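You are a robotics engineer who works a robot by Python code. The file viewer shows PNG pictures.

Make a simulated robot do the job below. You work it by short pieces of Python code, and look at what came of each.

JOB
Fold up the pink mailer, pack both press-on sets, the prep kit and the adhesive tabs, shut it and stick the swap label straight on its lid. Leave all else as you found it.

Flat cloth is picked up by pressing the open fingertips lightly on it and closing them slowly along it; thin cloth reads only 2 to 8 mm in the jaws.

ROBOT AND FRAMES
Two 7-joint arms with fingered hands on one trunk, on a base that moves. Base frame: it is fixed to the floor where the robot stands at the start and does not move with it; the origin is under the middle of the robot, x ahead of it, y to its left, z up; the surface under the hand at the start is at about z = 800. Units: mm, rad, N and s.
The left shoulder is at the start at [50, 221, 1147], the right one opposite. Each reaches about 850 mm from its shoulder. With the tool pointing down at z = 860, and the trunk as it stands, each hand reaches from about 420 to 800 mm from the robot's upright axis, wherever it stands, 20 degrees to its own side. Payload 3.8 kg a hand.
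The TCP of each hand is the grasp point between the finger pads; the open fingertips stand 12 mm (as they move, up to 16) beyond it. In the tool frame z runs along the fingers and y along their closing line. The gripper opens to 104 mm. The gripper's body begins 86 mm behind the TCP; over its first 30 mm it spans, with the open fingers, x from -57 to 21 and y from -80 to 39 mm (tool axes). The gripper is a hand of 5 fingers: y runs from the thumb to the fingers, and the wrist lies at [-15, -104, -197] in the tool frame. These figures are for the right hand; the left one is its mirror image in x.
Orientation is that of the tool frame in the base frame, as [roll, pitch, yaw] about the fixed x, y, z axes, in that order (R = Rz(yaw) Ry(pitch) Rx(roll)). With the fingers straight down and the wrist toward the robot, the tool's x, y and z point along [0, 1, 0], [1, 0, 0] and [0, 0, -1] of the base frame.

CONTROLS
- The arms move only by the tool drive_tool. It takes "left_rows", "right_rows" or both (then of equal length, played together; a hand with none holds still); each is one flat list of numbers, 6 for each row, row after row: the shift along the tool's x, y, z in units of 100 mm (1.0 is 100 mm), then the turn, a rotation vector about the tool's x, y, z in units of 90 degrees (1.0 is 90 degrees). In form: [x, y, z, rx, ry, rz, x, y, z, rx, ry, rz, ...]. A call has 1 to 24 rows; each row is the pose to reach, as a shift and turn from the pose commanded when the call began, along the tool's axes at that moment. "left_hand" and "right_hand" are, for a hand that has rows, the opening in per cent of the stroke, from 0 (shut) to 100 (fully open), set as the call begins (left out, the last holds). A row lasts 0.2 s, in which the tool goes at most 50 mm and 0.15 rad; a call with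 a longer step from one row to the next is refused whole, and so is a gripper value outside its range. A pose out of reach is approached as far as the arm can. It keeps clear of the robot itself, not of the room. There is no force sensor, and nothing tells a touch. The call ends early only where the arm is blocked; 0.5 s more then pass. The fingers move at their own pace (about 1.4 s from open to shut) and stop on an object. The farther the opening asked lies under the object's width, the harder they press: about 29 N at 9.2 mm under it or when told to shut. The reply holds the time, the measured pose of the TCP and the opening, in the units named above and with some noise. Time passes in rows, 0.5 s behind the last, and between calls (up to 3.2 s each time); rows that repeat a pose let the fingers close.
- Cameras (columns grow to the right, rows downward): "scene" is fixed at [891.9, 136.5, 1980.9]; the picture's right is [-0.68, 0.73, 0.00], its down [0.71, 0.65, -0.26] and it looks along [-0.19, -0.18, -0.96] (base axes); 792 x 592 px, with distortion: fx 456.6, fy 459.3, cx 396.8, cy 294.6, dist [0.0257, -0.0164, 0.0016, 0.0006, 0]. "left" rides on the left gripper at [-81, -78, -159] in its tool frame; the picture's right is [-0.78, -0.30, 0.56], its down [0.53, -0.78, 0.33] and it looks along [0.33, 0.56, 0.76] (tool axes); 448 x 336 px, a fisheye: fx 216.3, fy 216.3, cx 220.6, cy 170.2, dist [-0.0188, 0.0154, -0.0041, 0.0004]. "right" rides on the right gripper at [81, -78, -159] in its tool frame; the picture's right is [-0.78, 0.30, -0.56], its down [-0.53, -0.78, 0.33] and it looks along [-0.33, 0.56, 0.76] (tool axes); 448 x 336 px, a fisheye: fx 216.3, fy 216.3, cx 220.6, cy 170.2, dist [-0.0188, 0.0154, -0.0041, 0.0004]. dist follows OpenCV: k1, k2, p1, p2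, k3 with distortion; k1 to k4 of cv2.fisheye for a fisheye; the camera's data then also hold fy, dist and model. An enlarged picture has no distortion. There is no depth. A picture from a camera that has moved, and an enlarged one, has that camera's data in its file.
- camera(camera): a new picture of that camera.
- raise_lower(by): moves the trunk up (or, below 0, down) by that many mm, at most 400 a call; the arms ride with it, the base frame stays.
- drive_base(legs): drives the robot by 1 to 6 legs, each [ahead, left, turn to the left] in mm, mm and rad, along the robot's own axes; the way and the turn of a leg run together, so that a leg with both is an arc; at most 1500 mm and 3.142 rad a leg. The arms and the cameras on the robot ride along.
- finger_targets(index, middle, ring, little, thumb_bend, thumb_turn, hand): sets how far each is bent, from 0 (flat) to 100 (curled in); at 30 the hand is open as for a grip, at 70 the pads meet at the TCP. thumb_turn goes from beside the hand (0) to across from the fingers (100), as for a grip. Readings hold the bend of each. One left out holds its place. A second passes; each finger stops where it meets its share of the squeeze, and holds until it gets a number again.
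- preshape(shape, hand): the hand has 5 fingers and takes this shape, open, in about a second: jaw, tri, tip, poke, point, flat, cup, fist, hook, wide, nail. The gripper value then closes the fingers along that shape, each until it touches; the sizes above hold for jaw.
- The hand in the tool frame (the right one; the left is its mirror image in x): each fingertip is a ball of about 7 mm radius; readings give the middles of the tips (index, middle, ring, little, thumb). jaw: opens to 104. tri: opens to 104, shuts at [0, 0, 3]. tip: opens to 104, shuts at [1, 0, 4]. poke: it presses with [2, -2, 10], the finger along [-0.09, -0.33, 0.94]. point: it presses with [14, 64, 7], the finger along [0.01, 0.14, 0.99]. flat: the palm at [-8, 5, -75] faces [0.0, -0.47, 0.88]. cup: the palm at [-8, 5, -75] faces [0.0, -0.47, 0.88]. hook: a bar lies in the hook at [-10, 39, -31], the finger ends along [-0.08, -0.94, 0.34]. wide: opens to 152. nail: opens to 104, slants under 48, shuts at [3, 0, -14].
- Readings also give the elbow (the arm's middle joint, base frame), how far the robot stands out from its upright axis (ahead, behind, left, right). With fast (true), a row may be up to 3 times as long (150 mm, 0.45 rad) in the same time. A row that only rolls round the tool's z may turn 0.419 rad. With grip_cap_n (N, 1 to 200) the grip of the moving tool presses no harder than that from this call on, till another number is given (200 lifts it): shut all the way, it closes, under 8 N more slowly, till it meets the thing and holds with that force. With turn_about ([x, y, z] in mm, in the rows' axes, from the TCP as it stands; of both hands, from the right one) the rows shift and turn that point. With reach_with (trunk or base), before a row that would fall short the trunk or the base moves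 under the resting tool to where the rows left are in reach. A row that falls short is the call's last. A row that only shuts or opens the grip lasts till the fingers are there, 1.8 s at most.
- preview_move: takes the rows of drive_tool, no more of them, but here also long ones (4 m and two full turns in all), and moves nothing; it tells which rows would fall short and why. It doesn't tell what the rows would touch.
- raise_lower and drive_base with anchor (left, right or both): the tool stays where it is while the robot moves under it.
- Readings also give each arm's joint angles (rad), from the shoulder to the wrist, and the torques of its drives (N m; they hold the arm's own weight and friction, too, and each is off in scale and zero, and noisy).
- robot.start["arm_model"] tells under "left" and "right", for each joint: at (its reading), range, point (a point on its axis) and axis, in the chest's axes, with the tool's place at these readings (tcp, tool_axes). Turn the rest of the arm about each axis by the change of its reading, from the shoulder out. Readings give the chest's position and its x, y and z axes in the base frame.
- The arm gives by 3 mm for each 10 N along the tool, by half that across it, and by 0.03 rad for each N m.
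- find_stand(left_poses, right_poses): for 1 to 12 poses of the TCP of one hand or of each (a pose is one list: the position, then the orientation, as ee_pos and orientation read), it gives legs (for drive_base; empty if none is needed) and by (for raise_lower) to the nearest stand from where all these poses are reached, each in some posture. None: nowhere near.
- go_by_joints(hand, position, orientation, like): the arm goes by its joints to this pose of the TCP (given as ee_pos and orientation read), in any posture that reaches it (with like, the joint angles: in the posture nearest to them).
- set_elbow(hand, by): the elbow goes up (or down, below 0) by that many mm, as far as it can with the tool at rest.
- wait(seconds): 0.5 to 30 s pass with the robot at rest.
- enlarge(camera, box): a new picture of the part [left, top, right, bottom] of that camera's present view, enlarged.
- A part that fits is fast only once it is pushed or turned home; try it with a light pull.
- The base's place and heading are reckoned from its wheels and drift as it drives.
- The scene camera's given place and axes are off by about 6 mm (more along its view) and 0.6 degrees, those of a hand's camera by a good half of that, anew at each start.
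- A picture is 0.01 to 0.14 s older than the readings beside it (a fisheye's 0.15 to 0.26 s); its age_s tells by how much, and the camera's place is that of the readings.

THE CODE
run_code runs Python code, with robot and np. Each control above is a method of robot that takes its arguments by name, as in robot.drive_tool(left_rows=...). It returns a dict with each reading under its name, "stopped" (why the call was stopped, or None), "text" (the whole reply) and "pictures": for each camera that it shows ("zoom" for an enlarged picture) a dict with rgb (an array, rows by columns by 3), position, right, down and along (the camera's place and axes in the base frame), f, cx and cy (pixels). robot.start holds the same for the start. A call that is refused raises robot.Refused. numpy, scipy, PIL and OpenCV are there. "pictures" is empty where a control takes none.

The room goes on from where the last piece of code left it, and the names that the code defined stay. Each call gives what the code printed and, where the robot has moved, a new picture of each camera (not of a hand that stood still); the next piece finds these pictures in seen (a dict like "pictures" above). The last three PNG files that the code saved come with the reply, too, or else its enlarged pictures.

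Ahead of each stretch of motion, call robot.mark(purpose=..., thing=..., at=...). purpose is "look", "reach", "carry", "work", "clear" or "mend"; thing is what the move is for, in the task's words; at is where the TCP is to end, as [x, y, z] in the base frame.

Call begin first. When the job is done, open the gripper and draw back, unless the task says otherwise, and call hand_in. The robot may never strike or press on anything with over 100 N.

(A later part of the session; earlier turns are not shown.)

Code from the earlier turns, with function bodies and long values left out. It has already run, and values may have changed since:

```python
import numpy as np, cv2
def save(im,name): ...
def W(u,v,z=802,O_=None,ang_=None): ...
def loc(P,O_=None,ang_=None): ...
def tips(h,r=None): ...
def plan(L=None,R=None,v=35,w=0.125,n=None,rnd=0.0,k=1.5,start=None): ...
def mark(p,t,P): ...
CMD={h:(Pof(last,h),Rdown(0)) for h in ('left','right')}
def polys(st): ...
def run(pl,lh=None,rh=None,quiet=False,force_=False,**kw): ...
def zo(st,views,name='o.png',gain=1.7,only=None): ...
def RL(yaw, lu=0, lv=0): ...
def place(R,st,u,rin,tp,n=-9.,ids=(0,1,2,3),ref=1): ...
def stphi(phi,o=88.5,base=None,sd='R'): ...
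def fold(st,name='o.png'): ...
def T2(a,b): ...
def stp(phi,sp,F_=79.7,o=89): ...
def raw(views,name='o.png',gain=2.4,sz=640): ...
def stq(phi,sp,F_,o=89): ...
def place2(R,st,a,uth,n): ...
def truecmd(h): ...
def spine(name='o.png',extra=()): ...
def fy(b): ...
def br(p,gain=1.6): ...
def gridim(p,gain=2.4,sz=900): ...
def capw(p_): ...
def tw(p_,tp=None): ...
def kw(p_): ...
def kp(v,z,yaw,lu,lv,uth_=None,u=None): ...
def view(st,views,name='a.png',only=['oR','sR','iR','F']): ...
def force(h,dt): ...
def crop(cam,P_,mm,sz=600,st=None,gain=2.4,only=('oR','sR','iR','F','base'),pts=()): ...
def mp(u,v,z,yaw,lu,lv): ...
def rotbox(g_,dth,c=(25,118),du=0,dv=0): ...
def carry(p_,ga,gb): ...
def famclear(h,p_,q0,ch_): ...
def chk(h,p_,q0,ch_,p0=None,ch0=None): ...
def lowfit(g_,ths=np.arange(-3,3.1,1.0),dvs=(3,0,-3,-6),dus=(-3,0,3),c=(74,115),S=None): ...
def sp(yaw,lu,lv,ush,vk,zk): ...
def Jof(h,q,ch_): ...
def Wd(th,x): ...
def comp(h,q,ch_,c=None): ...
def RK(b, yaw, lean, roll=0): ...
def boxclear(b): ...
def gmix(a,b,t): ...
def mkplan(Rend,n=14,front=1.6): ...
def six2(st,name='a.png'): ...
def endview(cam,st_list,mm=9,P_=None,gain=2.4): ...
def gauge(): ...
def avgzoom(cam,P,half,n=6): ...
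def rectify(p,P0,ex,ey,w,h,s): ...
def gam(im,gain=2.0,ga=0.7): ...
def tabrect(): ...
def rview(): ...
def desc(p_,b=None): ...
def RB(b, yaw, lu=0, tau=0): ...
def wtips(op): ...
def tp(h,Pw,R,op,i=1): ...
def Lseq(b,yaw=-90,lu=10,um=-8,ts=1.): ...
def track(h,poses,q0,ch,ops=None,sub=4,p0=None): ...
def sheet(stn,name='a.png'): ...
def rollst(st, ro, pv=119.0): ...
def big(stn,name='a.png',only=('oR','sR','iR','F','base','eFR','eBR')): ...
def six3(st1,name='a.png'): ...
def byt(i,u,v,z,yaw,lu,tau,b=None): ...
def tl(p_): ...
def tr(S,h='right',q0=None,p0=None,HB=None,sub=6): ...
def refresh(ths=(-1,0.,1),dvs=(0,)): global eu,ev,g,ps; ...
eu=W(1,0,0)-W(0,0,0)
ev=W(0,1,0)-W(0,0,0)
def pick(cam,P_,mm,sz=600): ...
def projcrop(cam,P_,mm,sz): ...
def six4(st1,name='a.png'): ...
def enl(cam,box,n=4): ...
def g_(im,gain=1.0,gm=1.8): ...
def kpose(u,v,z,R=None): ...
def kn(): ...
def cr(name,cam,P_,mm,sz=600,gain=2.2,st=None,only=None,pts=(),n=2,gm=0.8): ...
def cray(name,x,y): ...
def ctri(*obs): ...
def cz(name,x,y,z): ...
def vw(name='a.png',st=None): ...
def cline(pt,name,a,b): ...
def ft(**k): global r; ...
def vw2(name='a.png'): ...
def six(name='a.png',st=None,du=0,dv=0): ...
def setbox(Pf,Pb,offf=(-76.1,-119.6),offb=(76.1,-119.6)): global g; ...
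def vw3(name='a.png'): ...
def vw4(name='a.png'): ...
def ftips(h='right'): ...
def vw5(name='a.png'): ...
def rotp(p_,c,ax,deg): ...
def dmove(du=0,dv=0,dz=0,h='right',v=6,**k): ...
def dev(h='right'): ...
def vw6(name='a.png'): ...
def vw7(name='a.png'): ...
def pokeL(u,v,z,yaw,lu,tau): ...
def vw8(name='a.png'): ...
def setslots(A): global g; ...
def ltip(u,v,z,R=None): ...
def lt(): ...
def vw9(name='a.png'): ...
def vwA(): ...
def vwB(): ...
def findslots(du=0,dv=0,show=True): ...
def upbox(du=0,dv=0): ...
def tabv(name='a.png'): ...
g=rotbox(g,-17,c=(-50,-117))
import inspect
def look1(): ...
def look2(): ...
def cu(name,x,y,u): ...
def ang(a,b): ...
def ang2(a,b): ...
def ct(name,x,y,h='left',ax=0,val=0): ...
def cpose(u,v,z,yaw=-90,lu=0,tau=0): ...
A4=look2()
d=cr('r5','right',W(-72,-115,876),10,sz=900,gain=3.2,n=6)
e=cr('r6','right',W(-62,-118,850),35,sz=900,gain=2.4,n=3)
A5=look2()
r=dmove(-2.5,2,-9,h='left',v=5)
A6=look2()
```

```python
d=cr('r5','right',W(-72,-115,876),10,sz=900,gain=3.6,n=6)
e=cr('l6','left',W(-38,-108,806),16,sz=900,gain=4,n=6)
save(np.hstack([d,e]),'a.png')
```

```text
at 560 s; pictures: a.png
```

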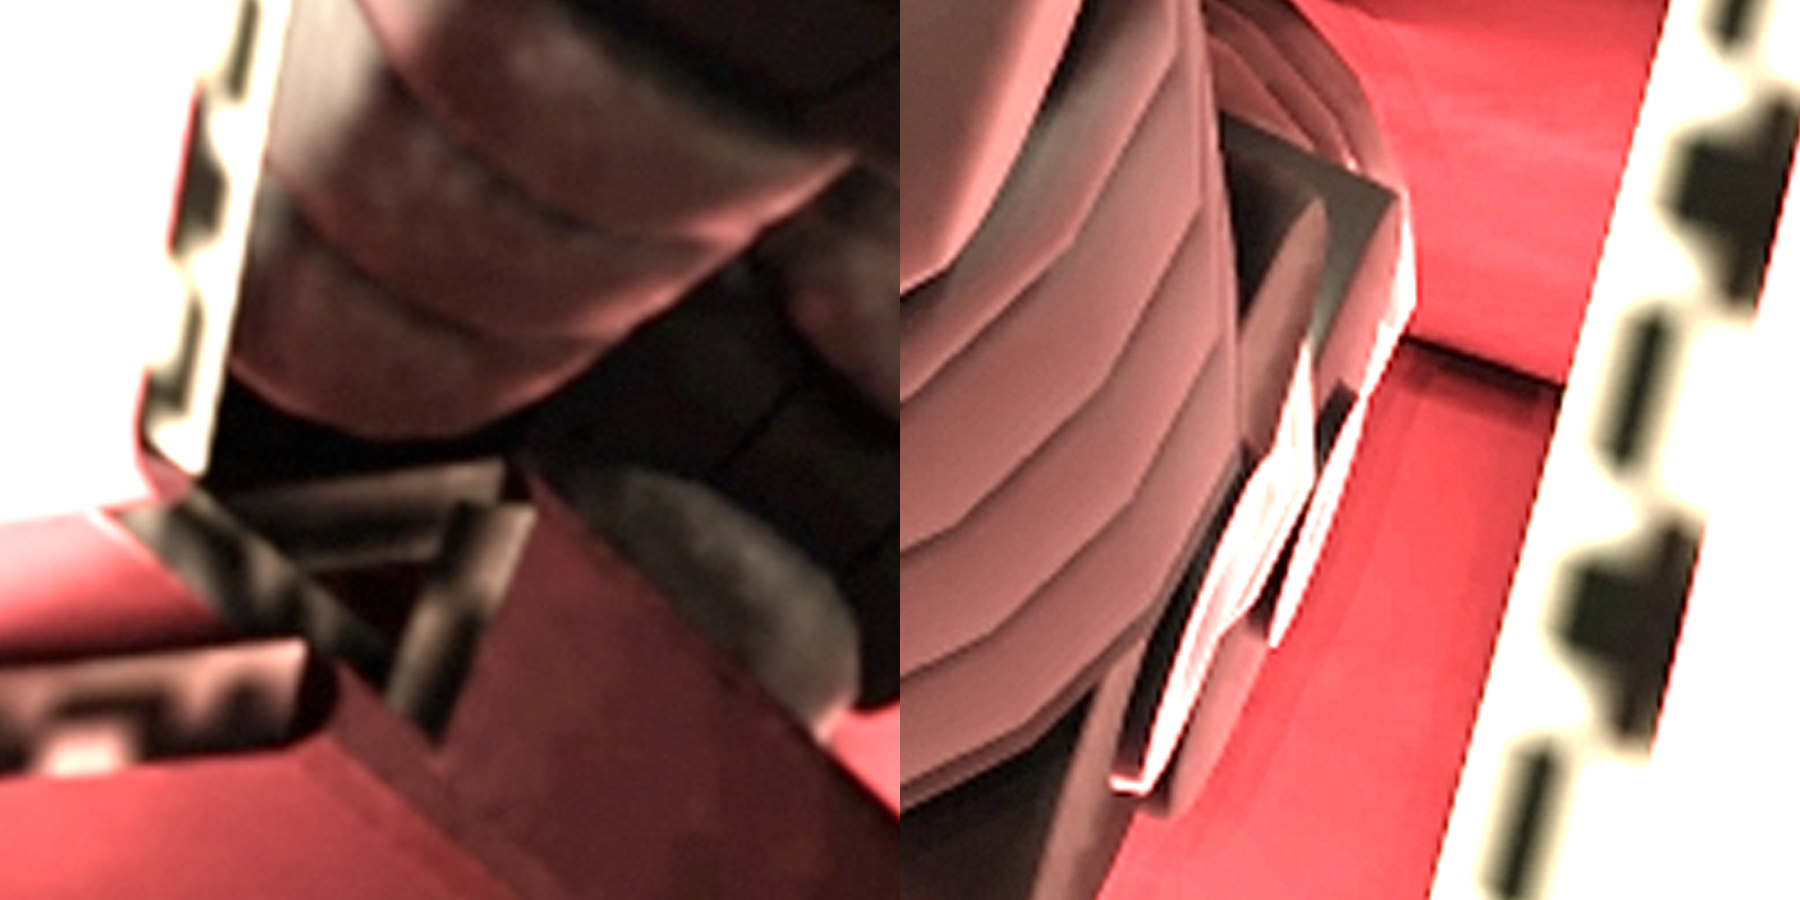

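```python
a,b=cu('r5',440,755,-71.5),cu('r5',535,508,-71.5); print('spine',a.round(1),b.round(1),ang2(a,b))
a,b=cu('r5',240,497,-71.5),cu('r5',505,460,-71.5); print('panel',a.round(1),b.round(1),ang2(a,b))
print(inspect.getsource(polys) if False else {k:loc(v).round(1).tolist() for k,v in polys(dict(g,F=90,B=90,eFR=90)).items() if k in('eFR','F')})
e=cr('r6','right',W(-76,-118,840),45,sz=900,gain=2.2,n=3)
s_=cr('s3','scene',W(0,125,860),100,sz=900,gain=1.8,n=4)
save(np.hstack([e,s_]),'a.png')
```

```text
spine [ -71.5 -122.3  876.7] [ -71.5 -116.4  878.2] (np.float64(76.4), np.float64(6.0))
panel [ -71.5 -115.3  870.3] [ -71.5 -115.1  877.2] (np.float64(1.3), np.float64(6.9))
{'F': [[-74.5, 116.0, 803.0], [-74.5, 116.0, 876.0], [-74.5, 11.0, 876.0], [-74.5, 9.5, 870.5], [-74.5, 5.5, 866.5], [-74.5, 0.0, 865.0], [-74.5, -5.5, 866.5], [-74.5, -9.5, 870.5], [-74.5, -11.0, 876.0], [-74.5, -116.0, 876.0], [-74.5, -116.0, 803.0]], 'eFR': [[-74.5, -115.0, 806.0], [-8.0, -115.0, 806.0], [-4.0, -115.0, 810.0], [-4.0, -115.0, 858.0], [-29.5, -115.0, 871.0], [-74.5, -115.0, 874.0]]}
at 560 s; pictures: a.png
```

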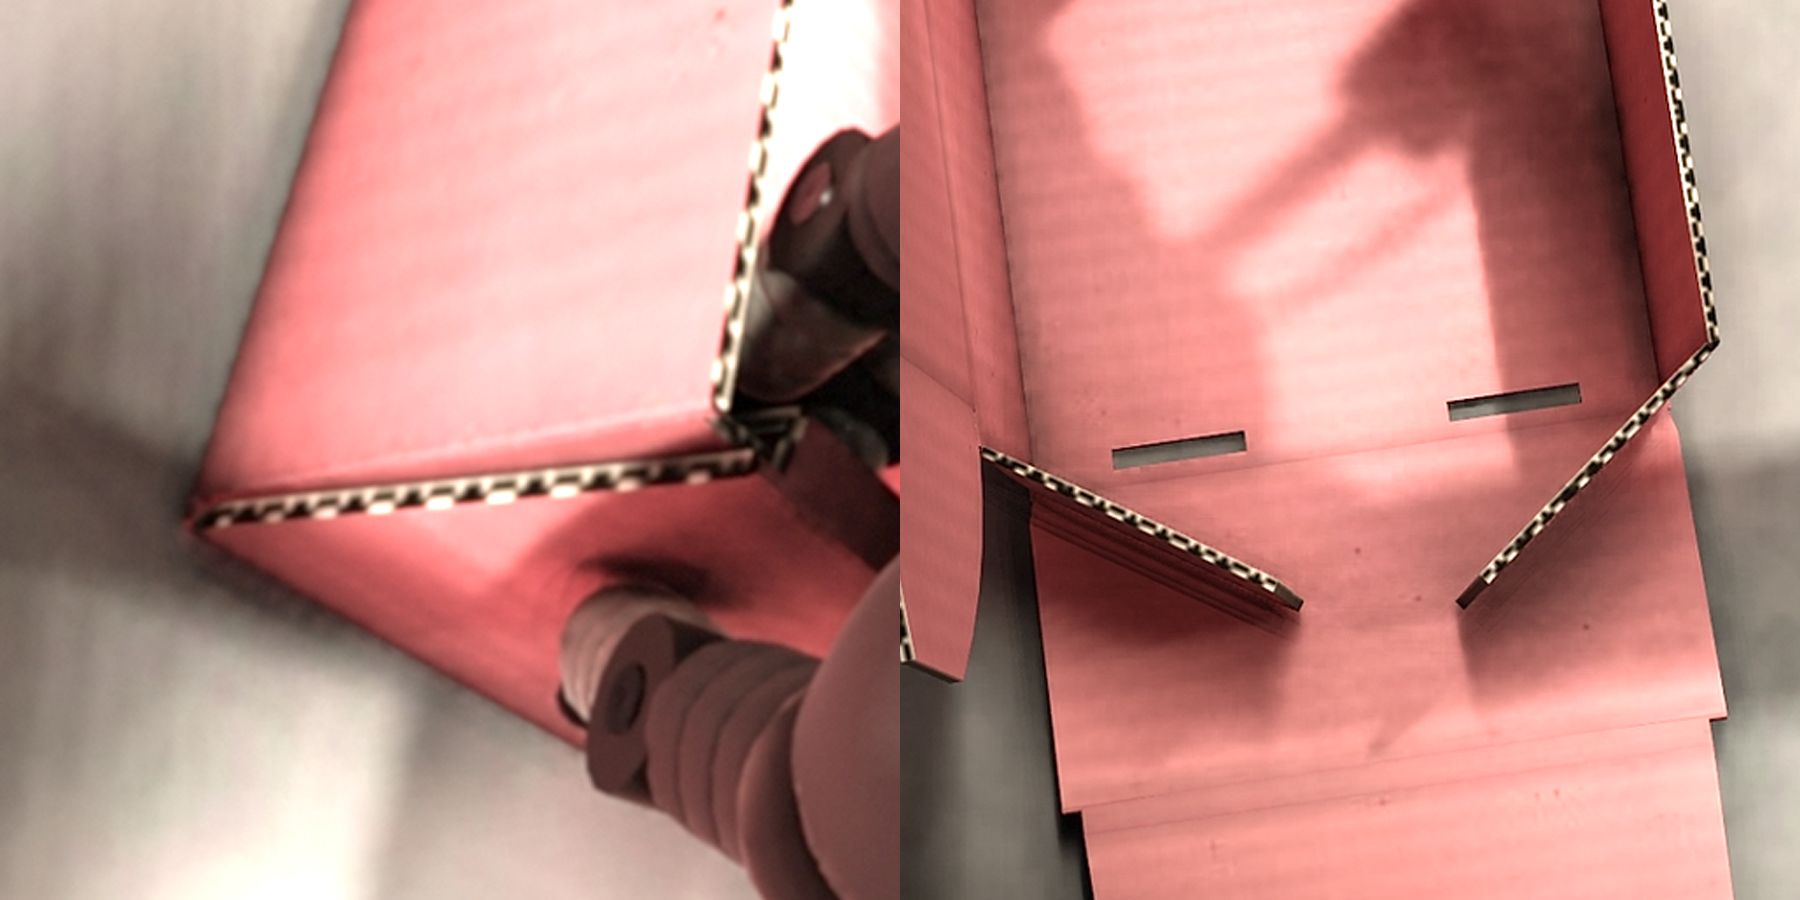

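```python
print(kn(),loc(tips('right'))[[0,1,4]].round(1))
r=dmove(0,-0.5,-18,h='right',v=6)
print(r['stopped'],'R dev',dev('right'),kn(),loc(tips('right'))[[0,1,4]].round(1),r['right_bend'],'L',lt(),dev('left'))
A7=look2(); save(np.vstack([A6,A7]),'a.png')
```

```text
[ -39.7 -112.5  894.3] [[ -52.7 -105.7  843.3]
 [ -36.5 -104.8  851.7]
 [ -52.4 -129.6  846.8]]
None R dev [0.7 1.3 6.3] [ -38.1 -111.1  883.7] [[ -51.1 -103.9  832.6]
 [ -34.9 -103.1  841. ]
 [ -52.  -127.   835.9]] [58.0, 58.0, 100.0, 100.0, 74.0, 100.0] L [  22.8 -115.2  881.5] [ 3.2 -2.4 18.7]
at 561 s; pictures: scene, right, a.png
```

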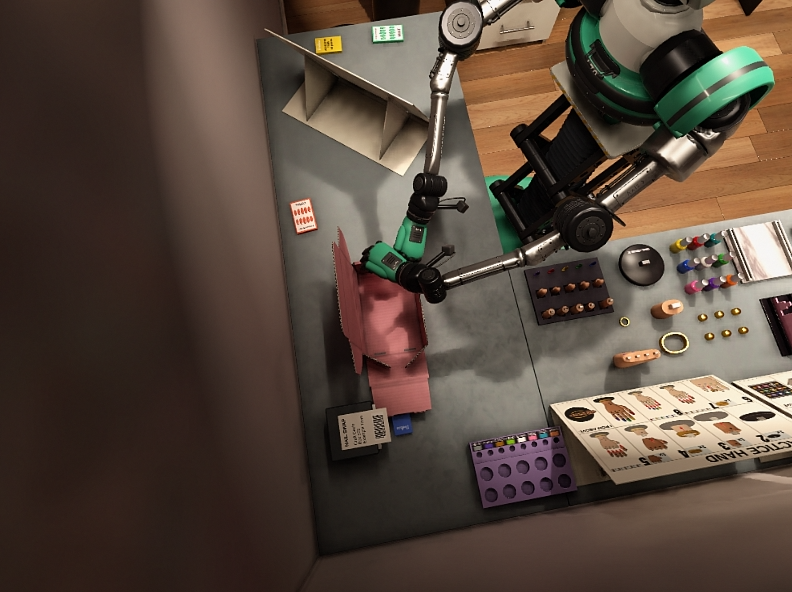

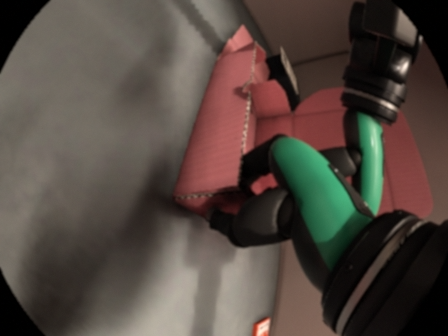

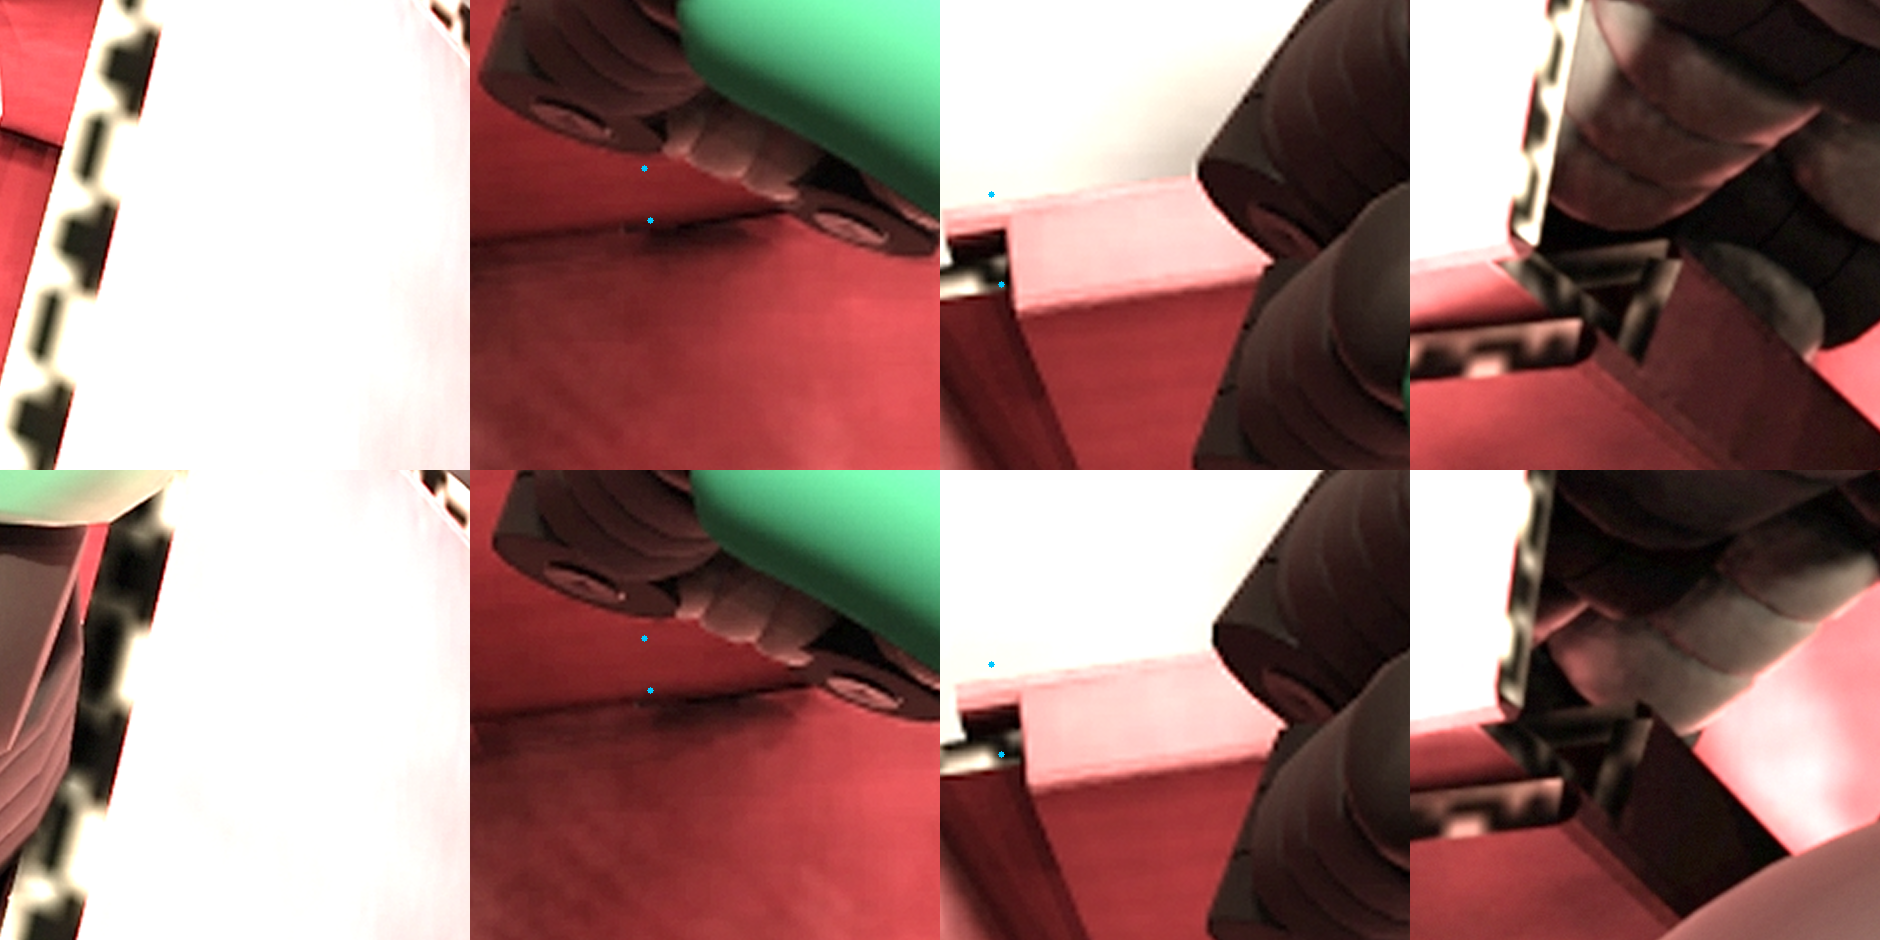

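```python
r=dmove(0,-2,-11,h='right',v=6)
print(r['stopped'],'R dev',dev('right'),kn(),loc(tips('right'))[[0,1,4]].round(1),r['right_bend'],'L',lt(),dev('left'))
A8=look2(); d=cr('r5','right',W(-72,-115,876),10,sz=900,gain=6,n=8)
save(np.vstack([A7,A8]),'a.png'); save(d,'b.png')
```

```text
None R dev [-0.6  4.7 15.8] [ -40.2 -110.3  882.5] [[ -52.4 -102.5  831.4]
 [ -36.3 -101.7  840. ]
 [ -51.9 -126.9  836.4]] [58.0, 58.0, 100.0, 100.0, 73.0, 100.0] L [  20.2 -114.2  880.2] [ 0.6 -2.7 18.7]
at 562 s; pictures: scene, a.png, b.png
```

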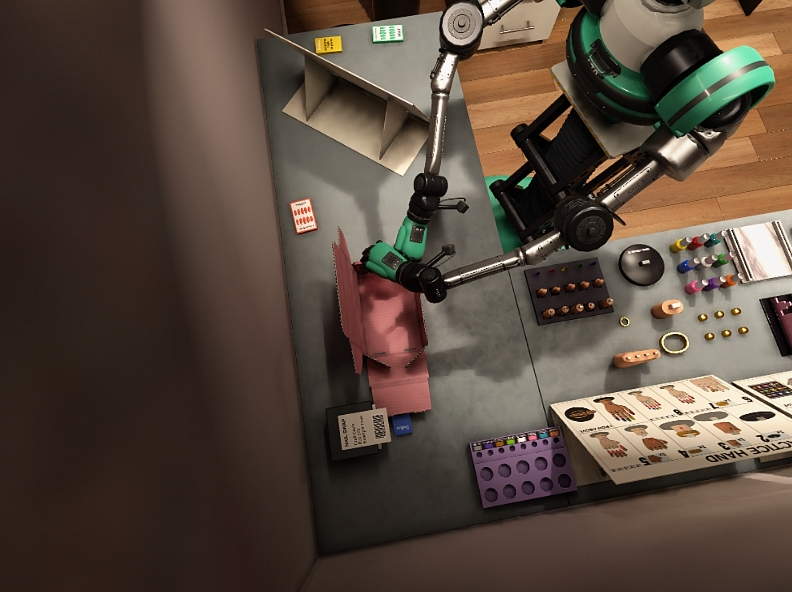

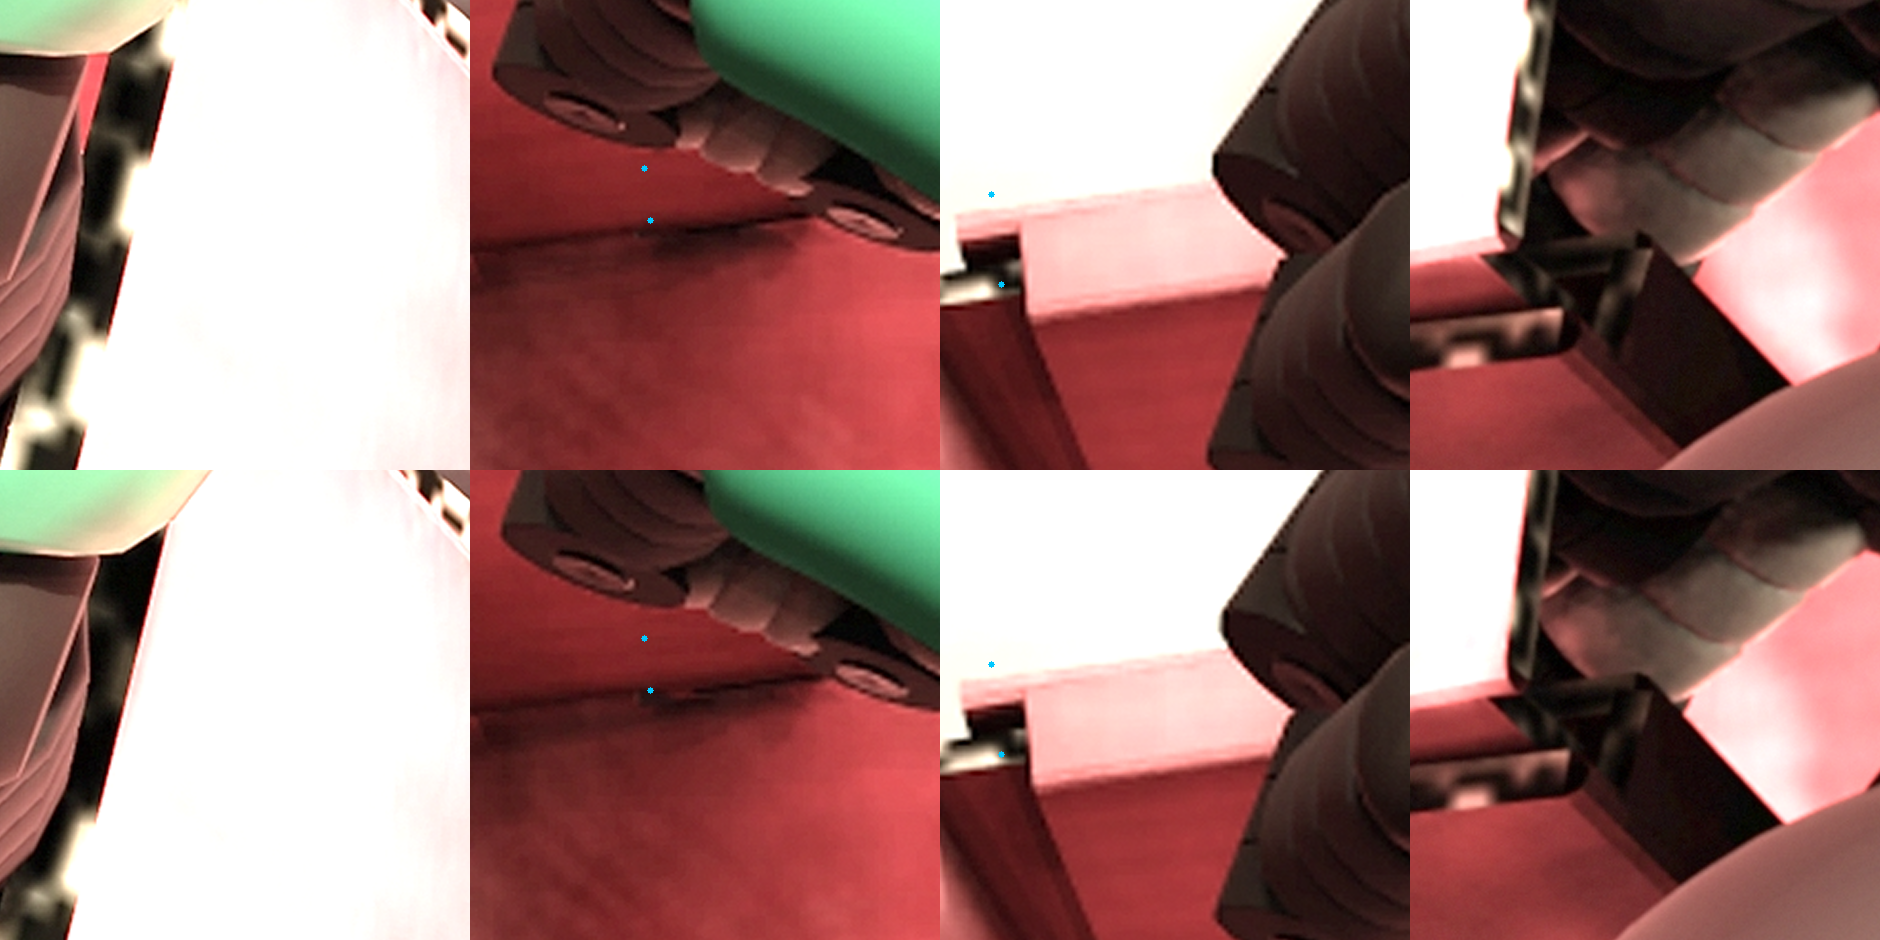

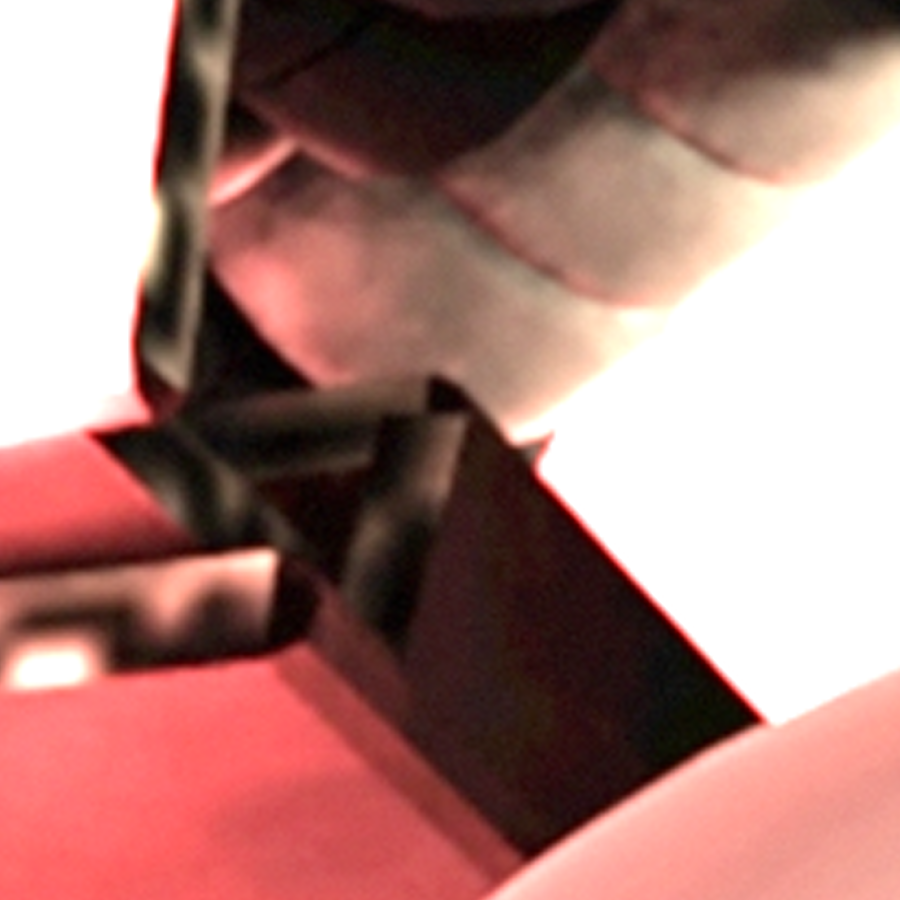

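```python
a,b=cu('r5',400,665,-71.5),cu('r5',465,412,-71.5); print('spine',a.round(1),b.round(1),ang2(a,b))
r=dmove(0,0,-4,h='right',v=6)
print(r['stopped'],'R dev',dev('right'),kn(),loc(tips('right'))[[0,1,4]].round(1),r['right_bend'],'L',lt(),dev('left'))
A9=look2(); d=cr('r5','right',W(-72,-115,876),10,sz=900,gain=6,n=8)
save(np.vstack([A8,A9]),'a.png'); save(d,'b.png')
```

```text
spine [ -71.5 -119.9  875.1] [ -71.5 -113.8  876. ] (np.float64(81.5), np.float64(6.2))
None R dev [-0.5  5.1 19.4] [ -40.2 -110.   882.2] [[ -52.2 -102.1  831. ]
 [ -36.2 -101.3  839.8]
 [ -51.  -127.   835.3]] [58.0, 58.0, 100.0, 100.0, 73.0, 100.0] L [  19.5 -114.3  880.3] [ 0.7 -3.  18.3]
at 563 s; pictures: scene, a.png, b.png
```

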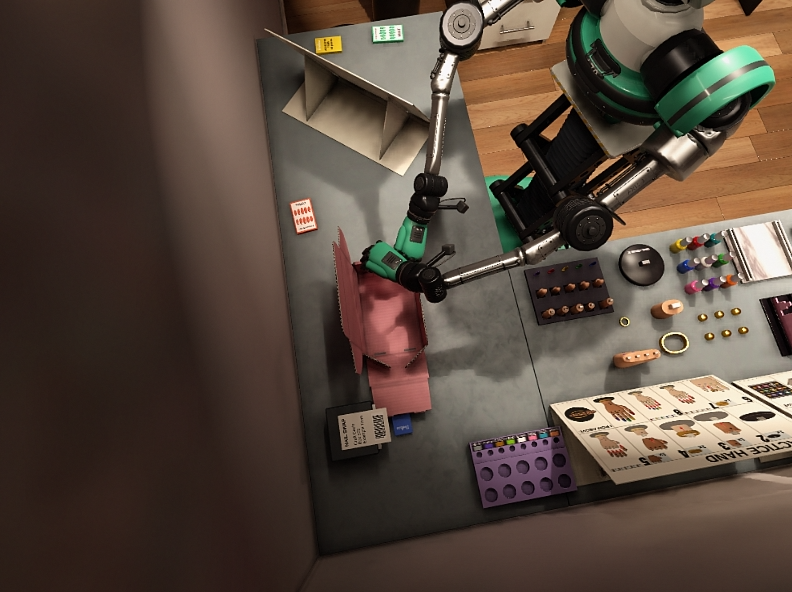

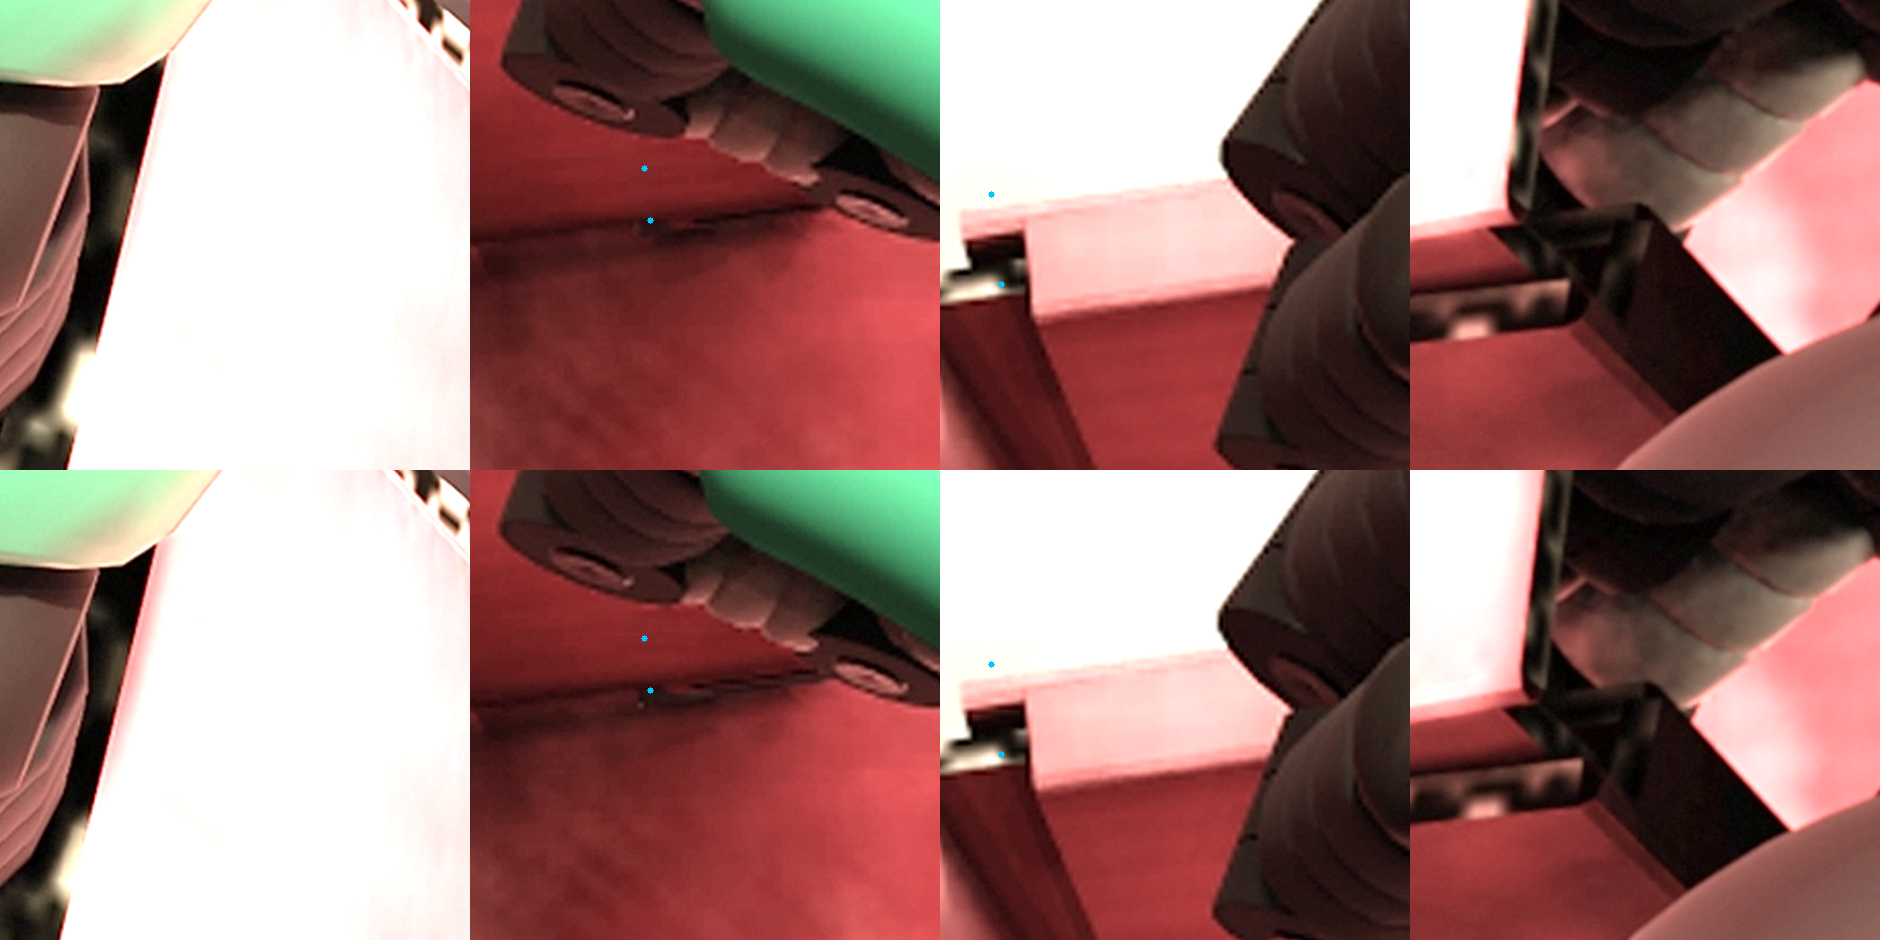

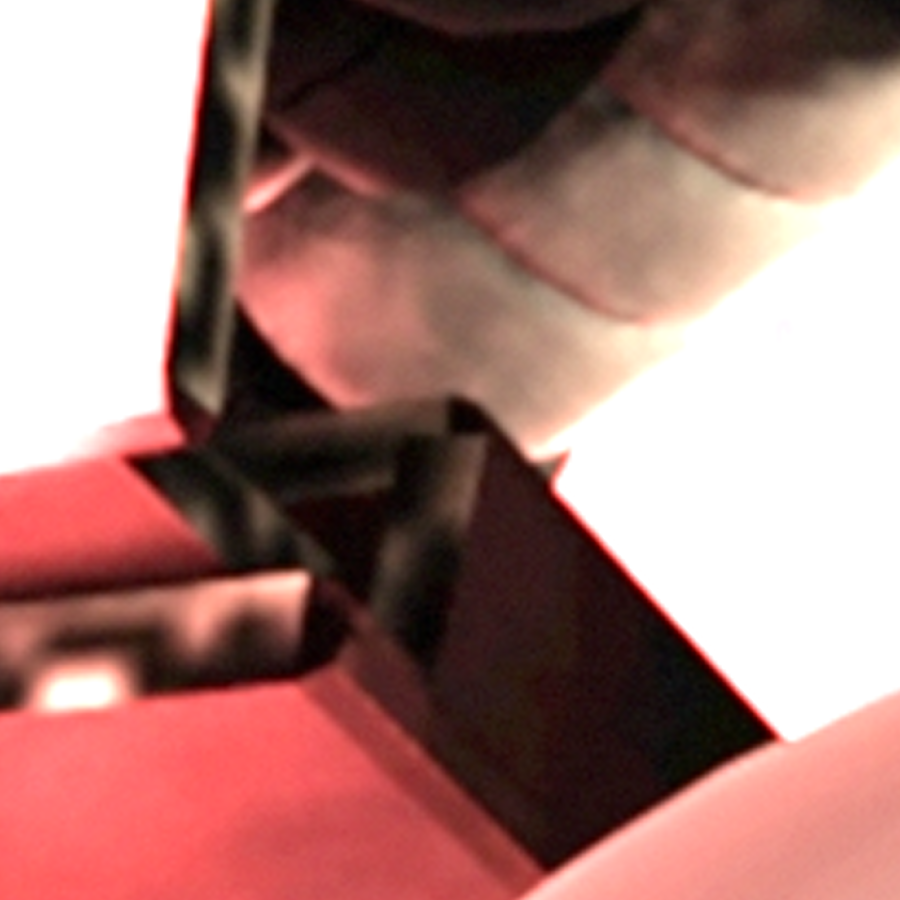

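```python
a,b=cu('r5',428,680,-71.5),cu('r5',487,435,-71.5); print('spine',a.round(1),b.round(1),ang2(a,b))
mark('clear','right side wall of the mailer',ltip(20,-112,888)[0])
PRc,RRc=CMD['right']; PLc,RLc=CMD['left']
r=run(plan(L=[(PLc+[0,0,12]+1.5*eu-1*ev,RLc),(PLc+[0,0,26]+2.5*eu-2*ev,RLc)],R=[(PRc+[0,0,14]+2*ev,RRc),(PRc+[0,0,27]+3.5*ev,RRc)],v=5),quiet=True)
print(r['stopped'],'R dev',dev('right'),kn(),loc(tips('right'))[[0,1,4]].round(1),r['right_bend'],'L',lt(),dev('left'))
A10=look2(); d=cr('r5','right',W(-72,-115,876),10,sz=900,gain=5,n=8)
save(np.vstack([A9,A10]),'a.png'); save(d,'b.png')
```

```text
spine [ -71.5 -120.4  875.8] [ -71.5 -114.4  876.6] (np.float64(82.4), np.float64(6.0))
None R dev [ 1.2  0.8 -0.7] [ -37.4 -109.7  888.5] [[ -50.6 -103.1  837.5]
 [ -34.3 -102.1  845.8]
 [ -49.9 -126.5  842.3]] [58.0, 58.0, 100.0, 100.0, 74.0, 100.0] L [  20.6 -112.7  888.6] [ 0.1 -0.8  0.7]
at 565 s; pictures: scene, right, left, a.png, b.png
```

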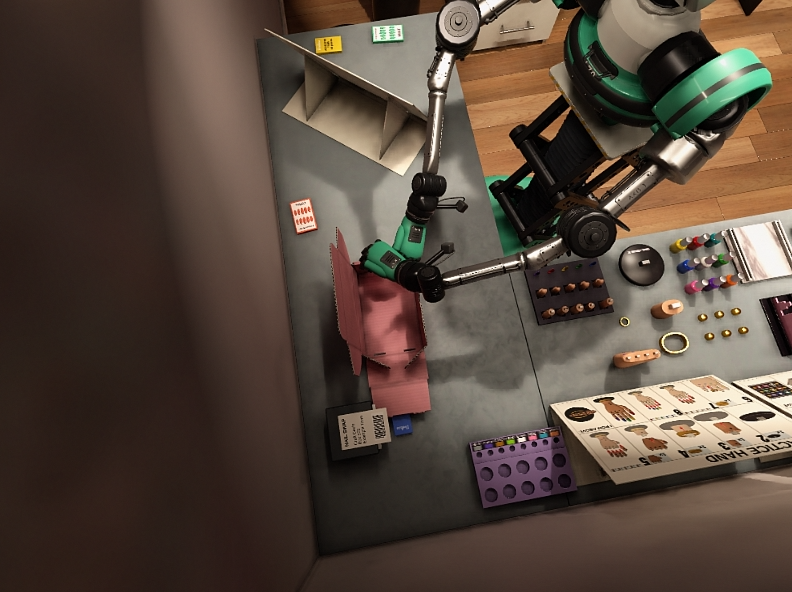

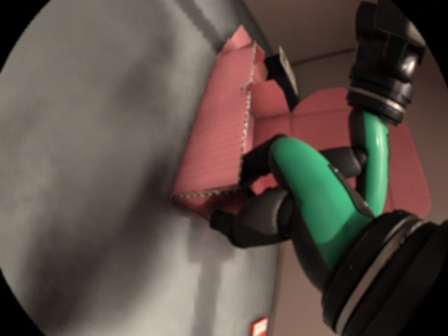

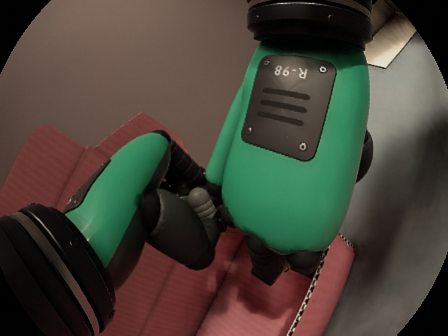

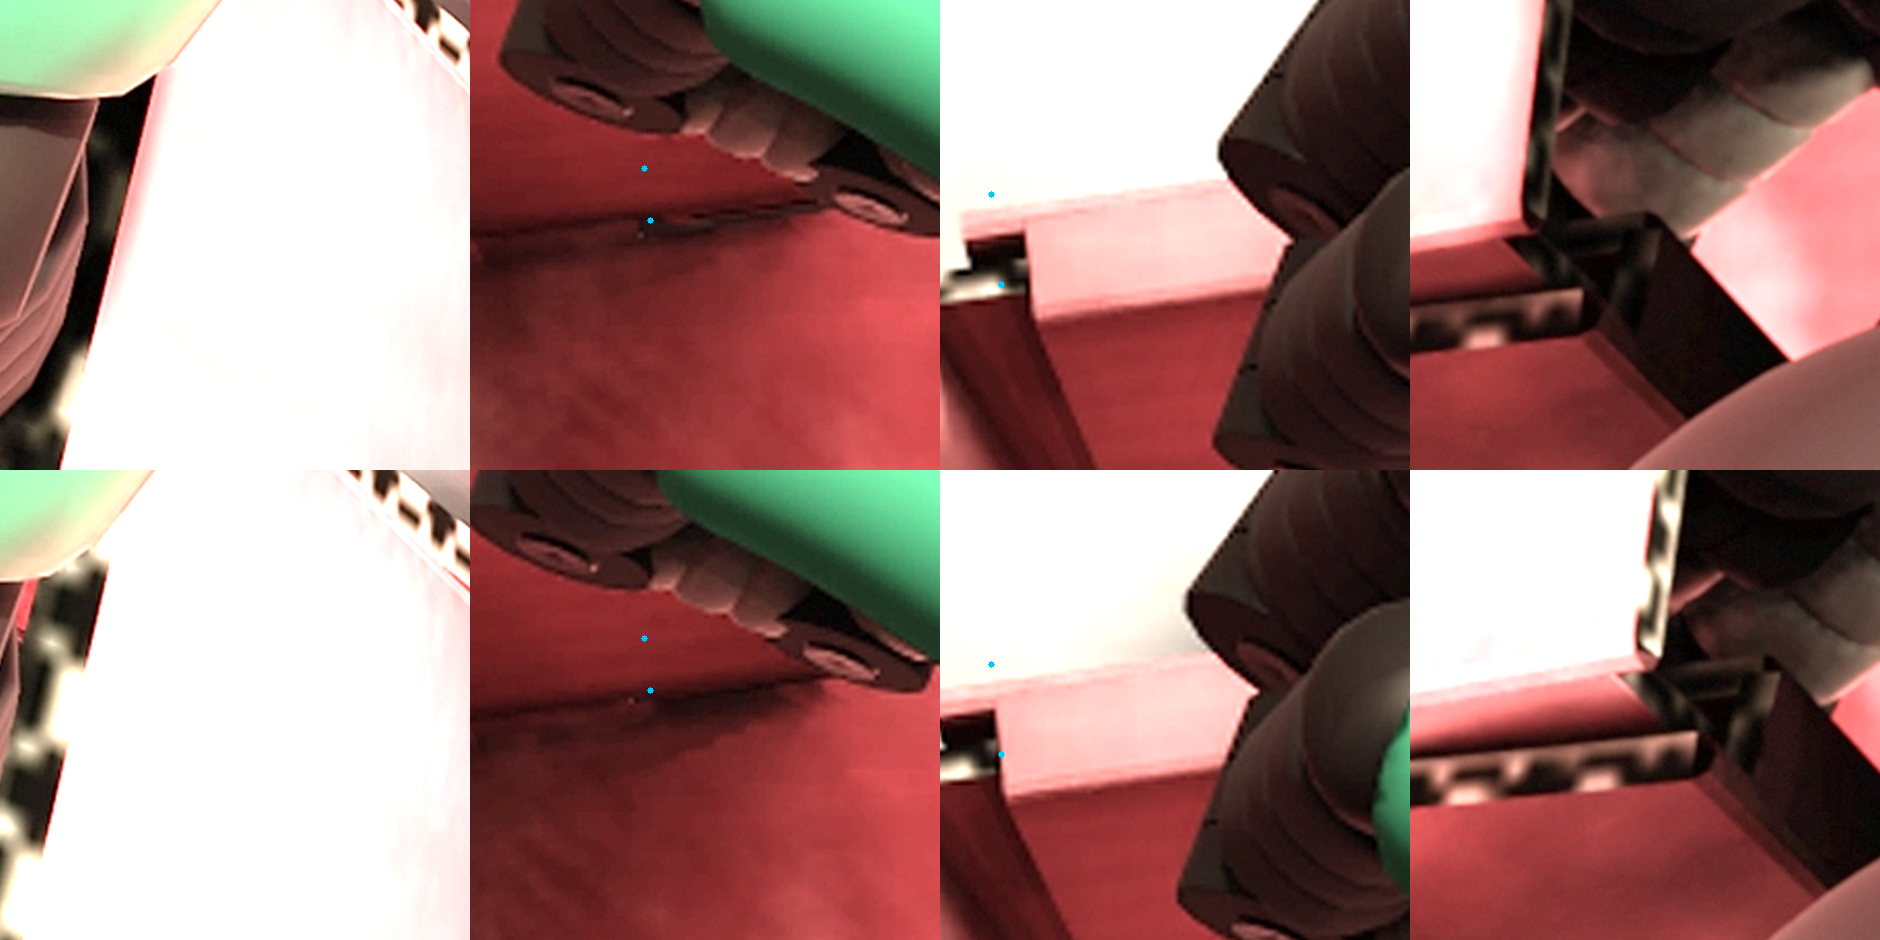

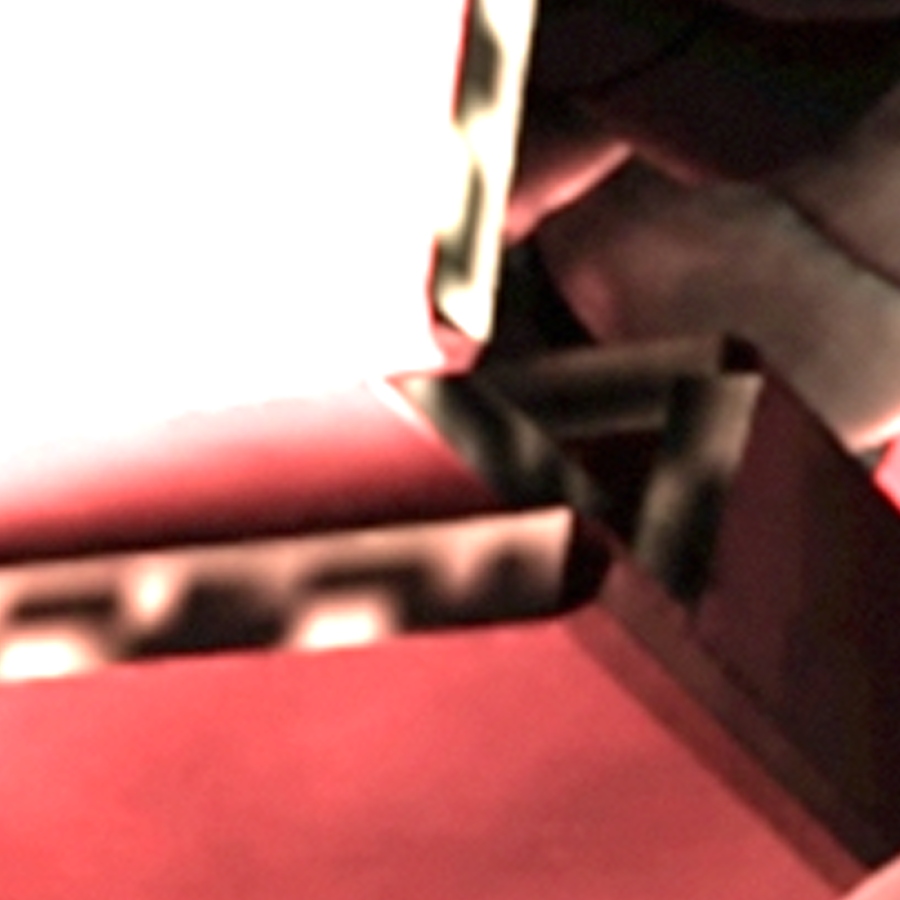

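```python
ft(index=52,middle=52)
A11=look2(); d=cr('r5','right',W(-72,-115,876),10,sz=900,gain=4,n=8)
save(np.vstack([A10,A11]),'a.png'); save(d,'b.png')
```

```text
bend [53.0, 52.0, 100.0, 100.0, 73.0, 100.0] dev [ 1.  -0.5  0. ] KN [ -37.6 -111.1  889.2] tips [[-48.0, -96.0, 839.0], [-33.0, -96.0, 847.0], [-51.0, -127.0, 843.0]]
at 567 s; pictures: scene, right, a.png, b.png
```

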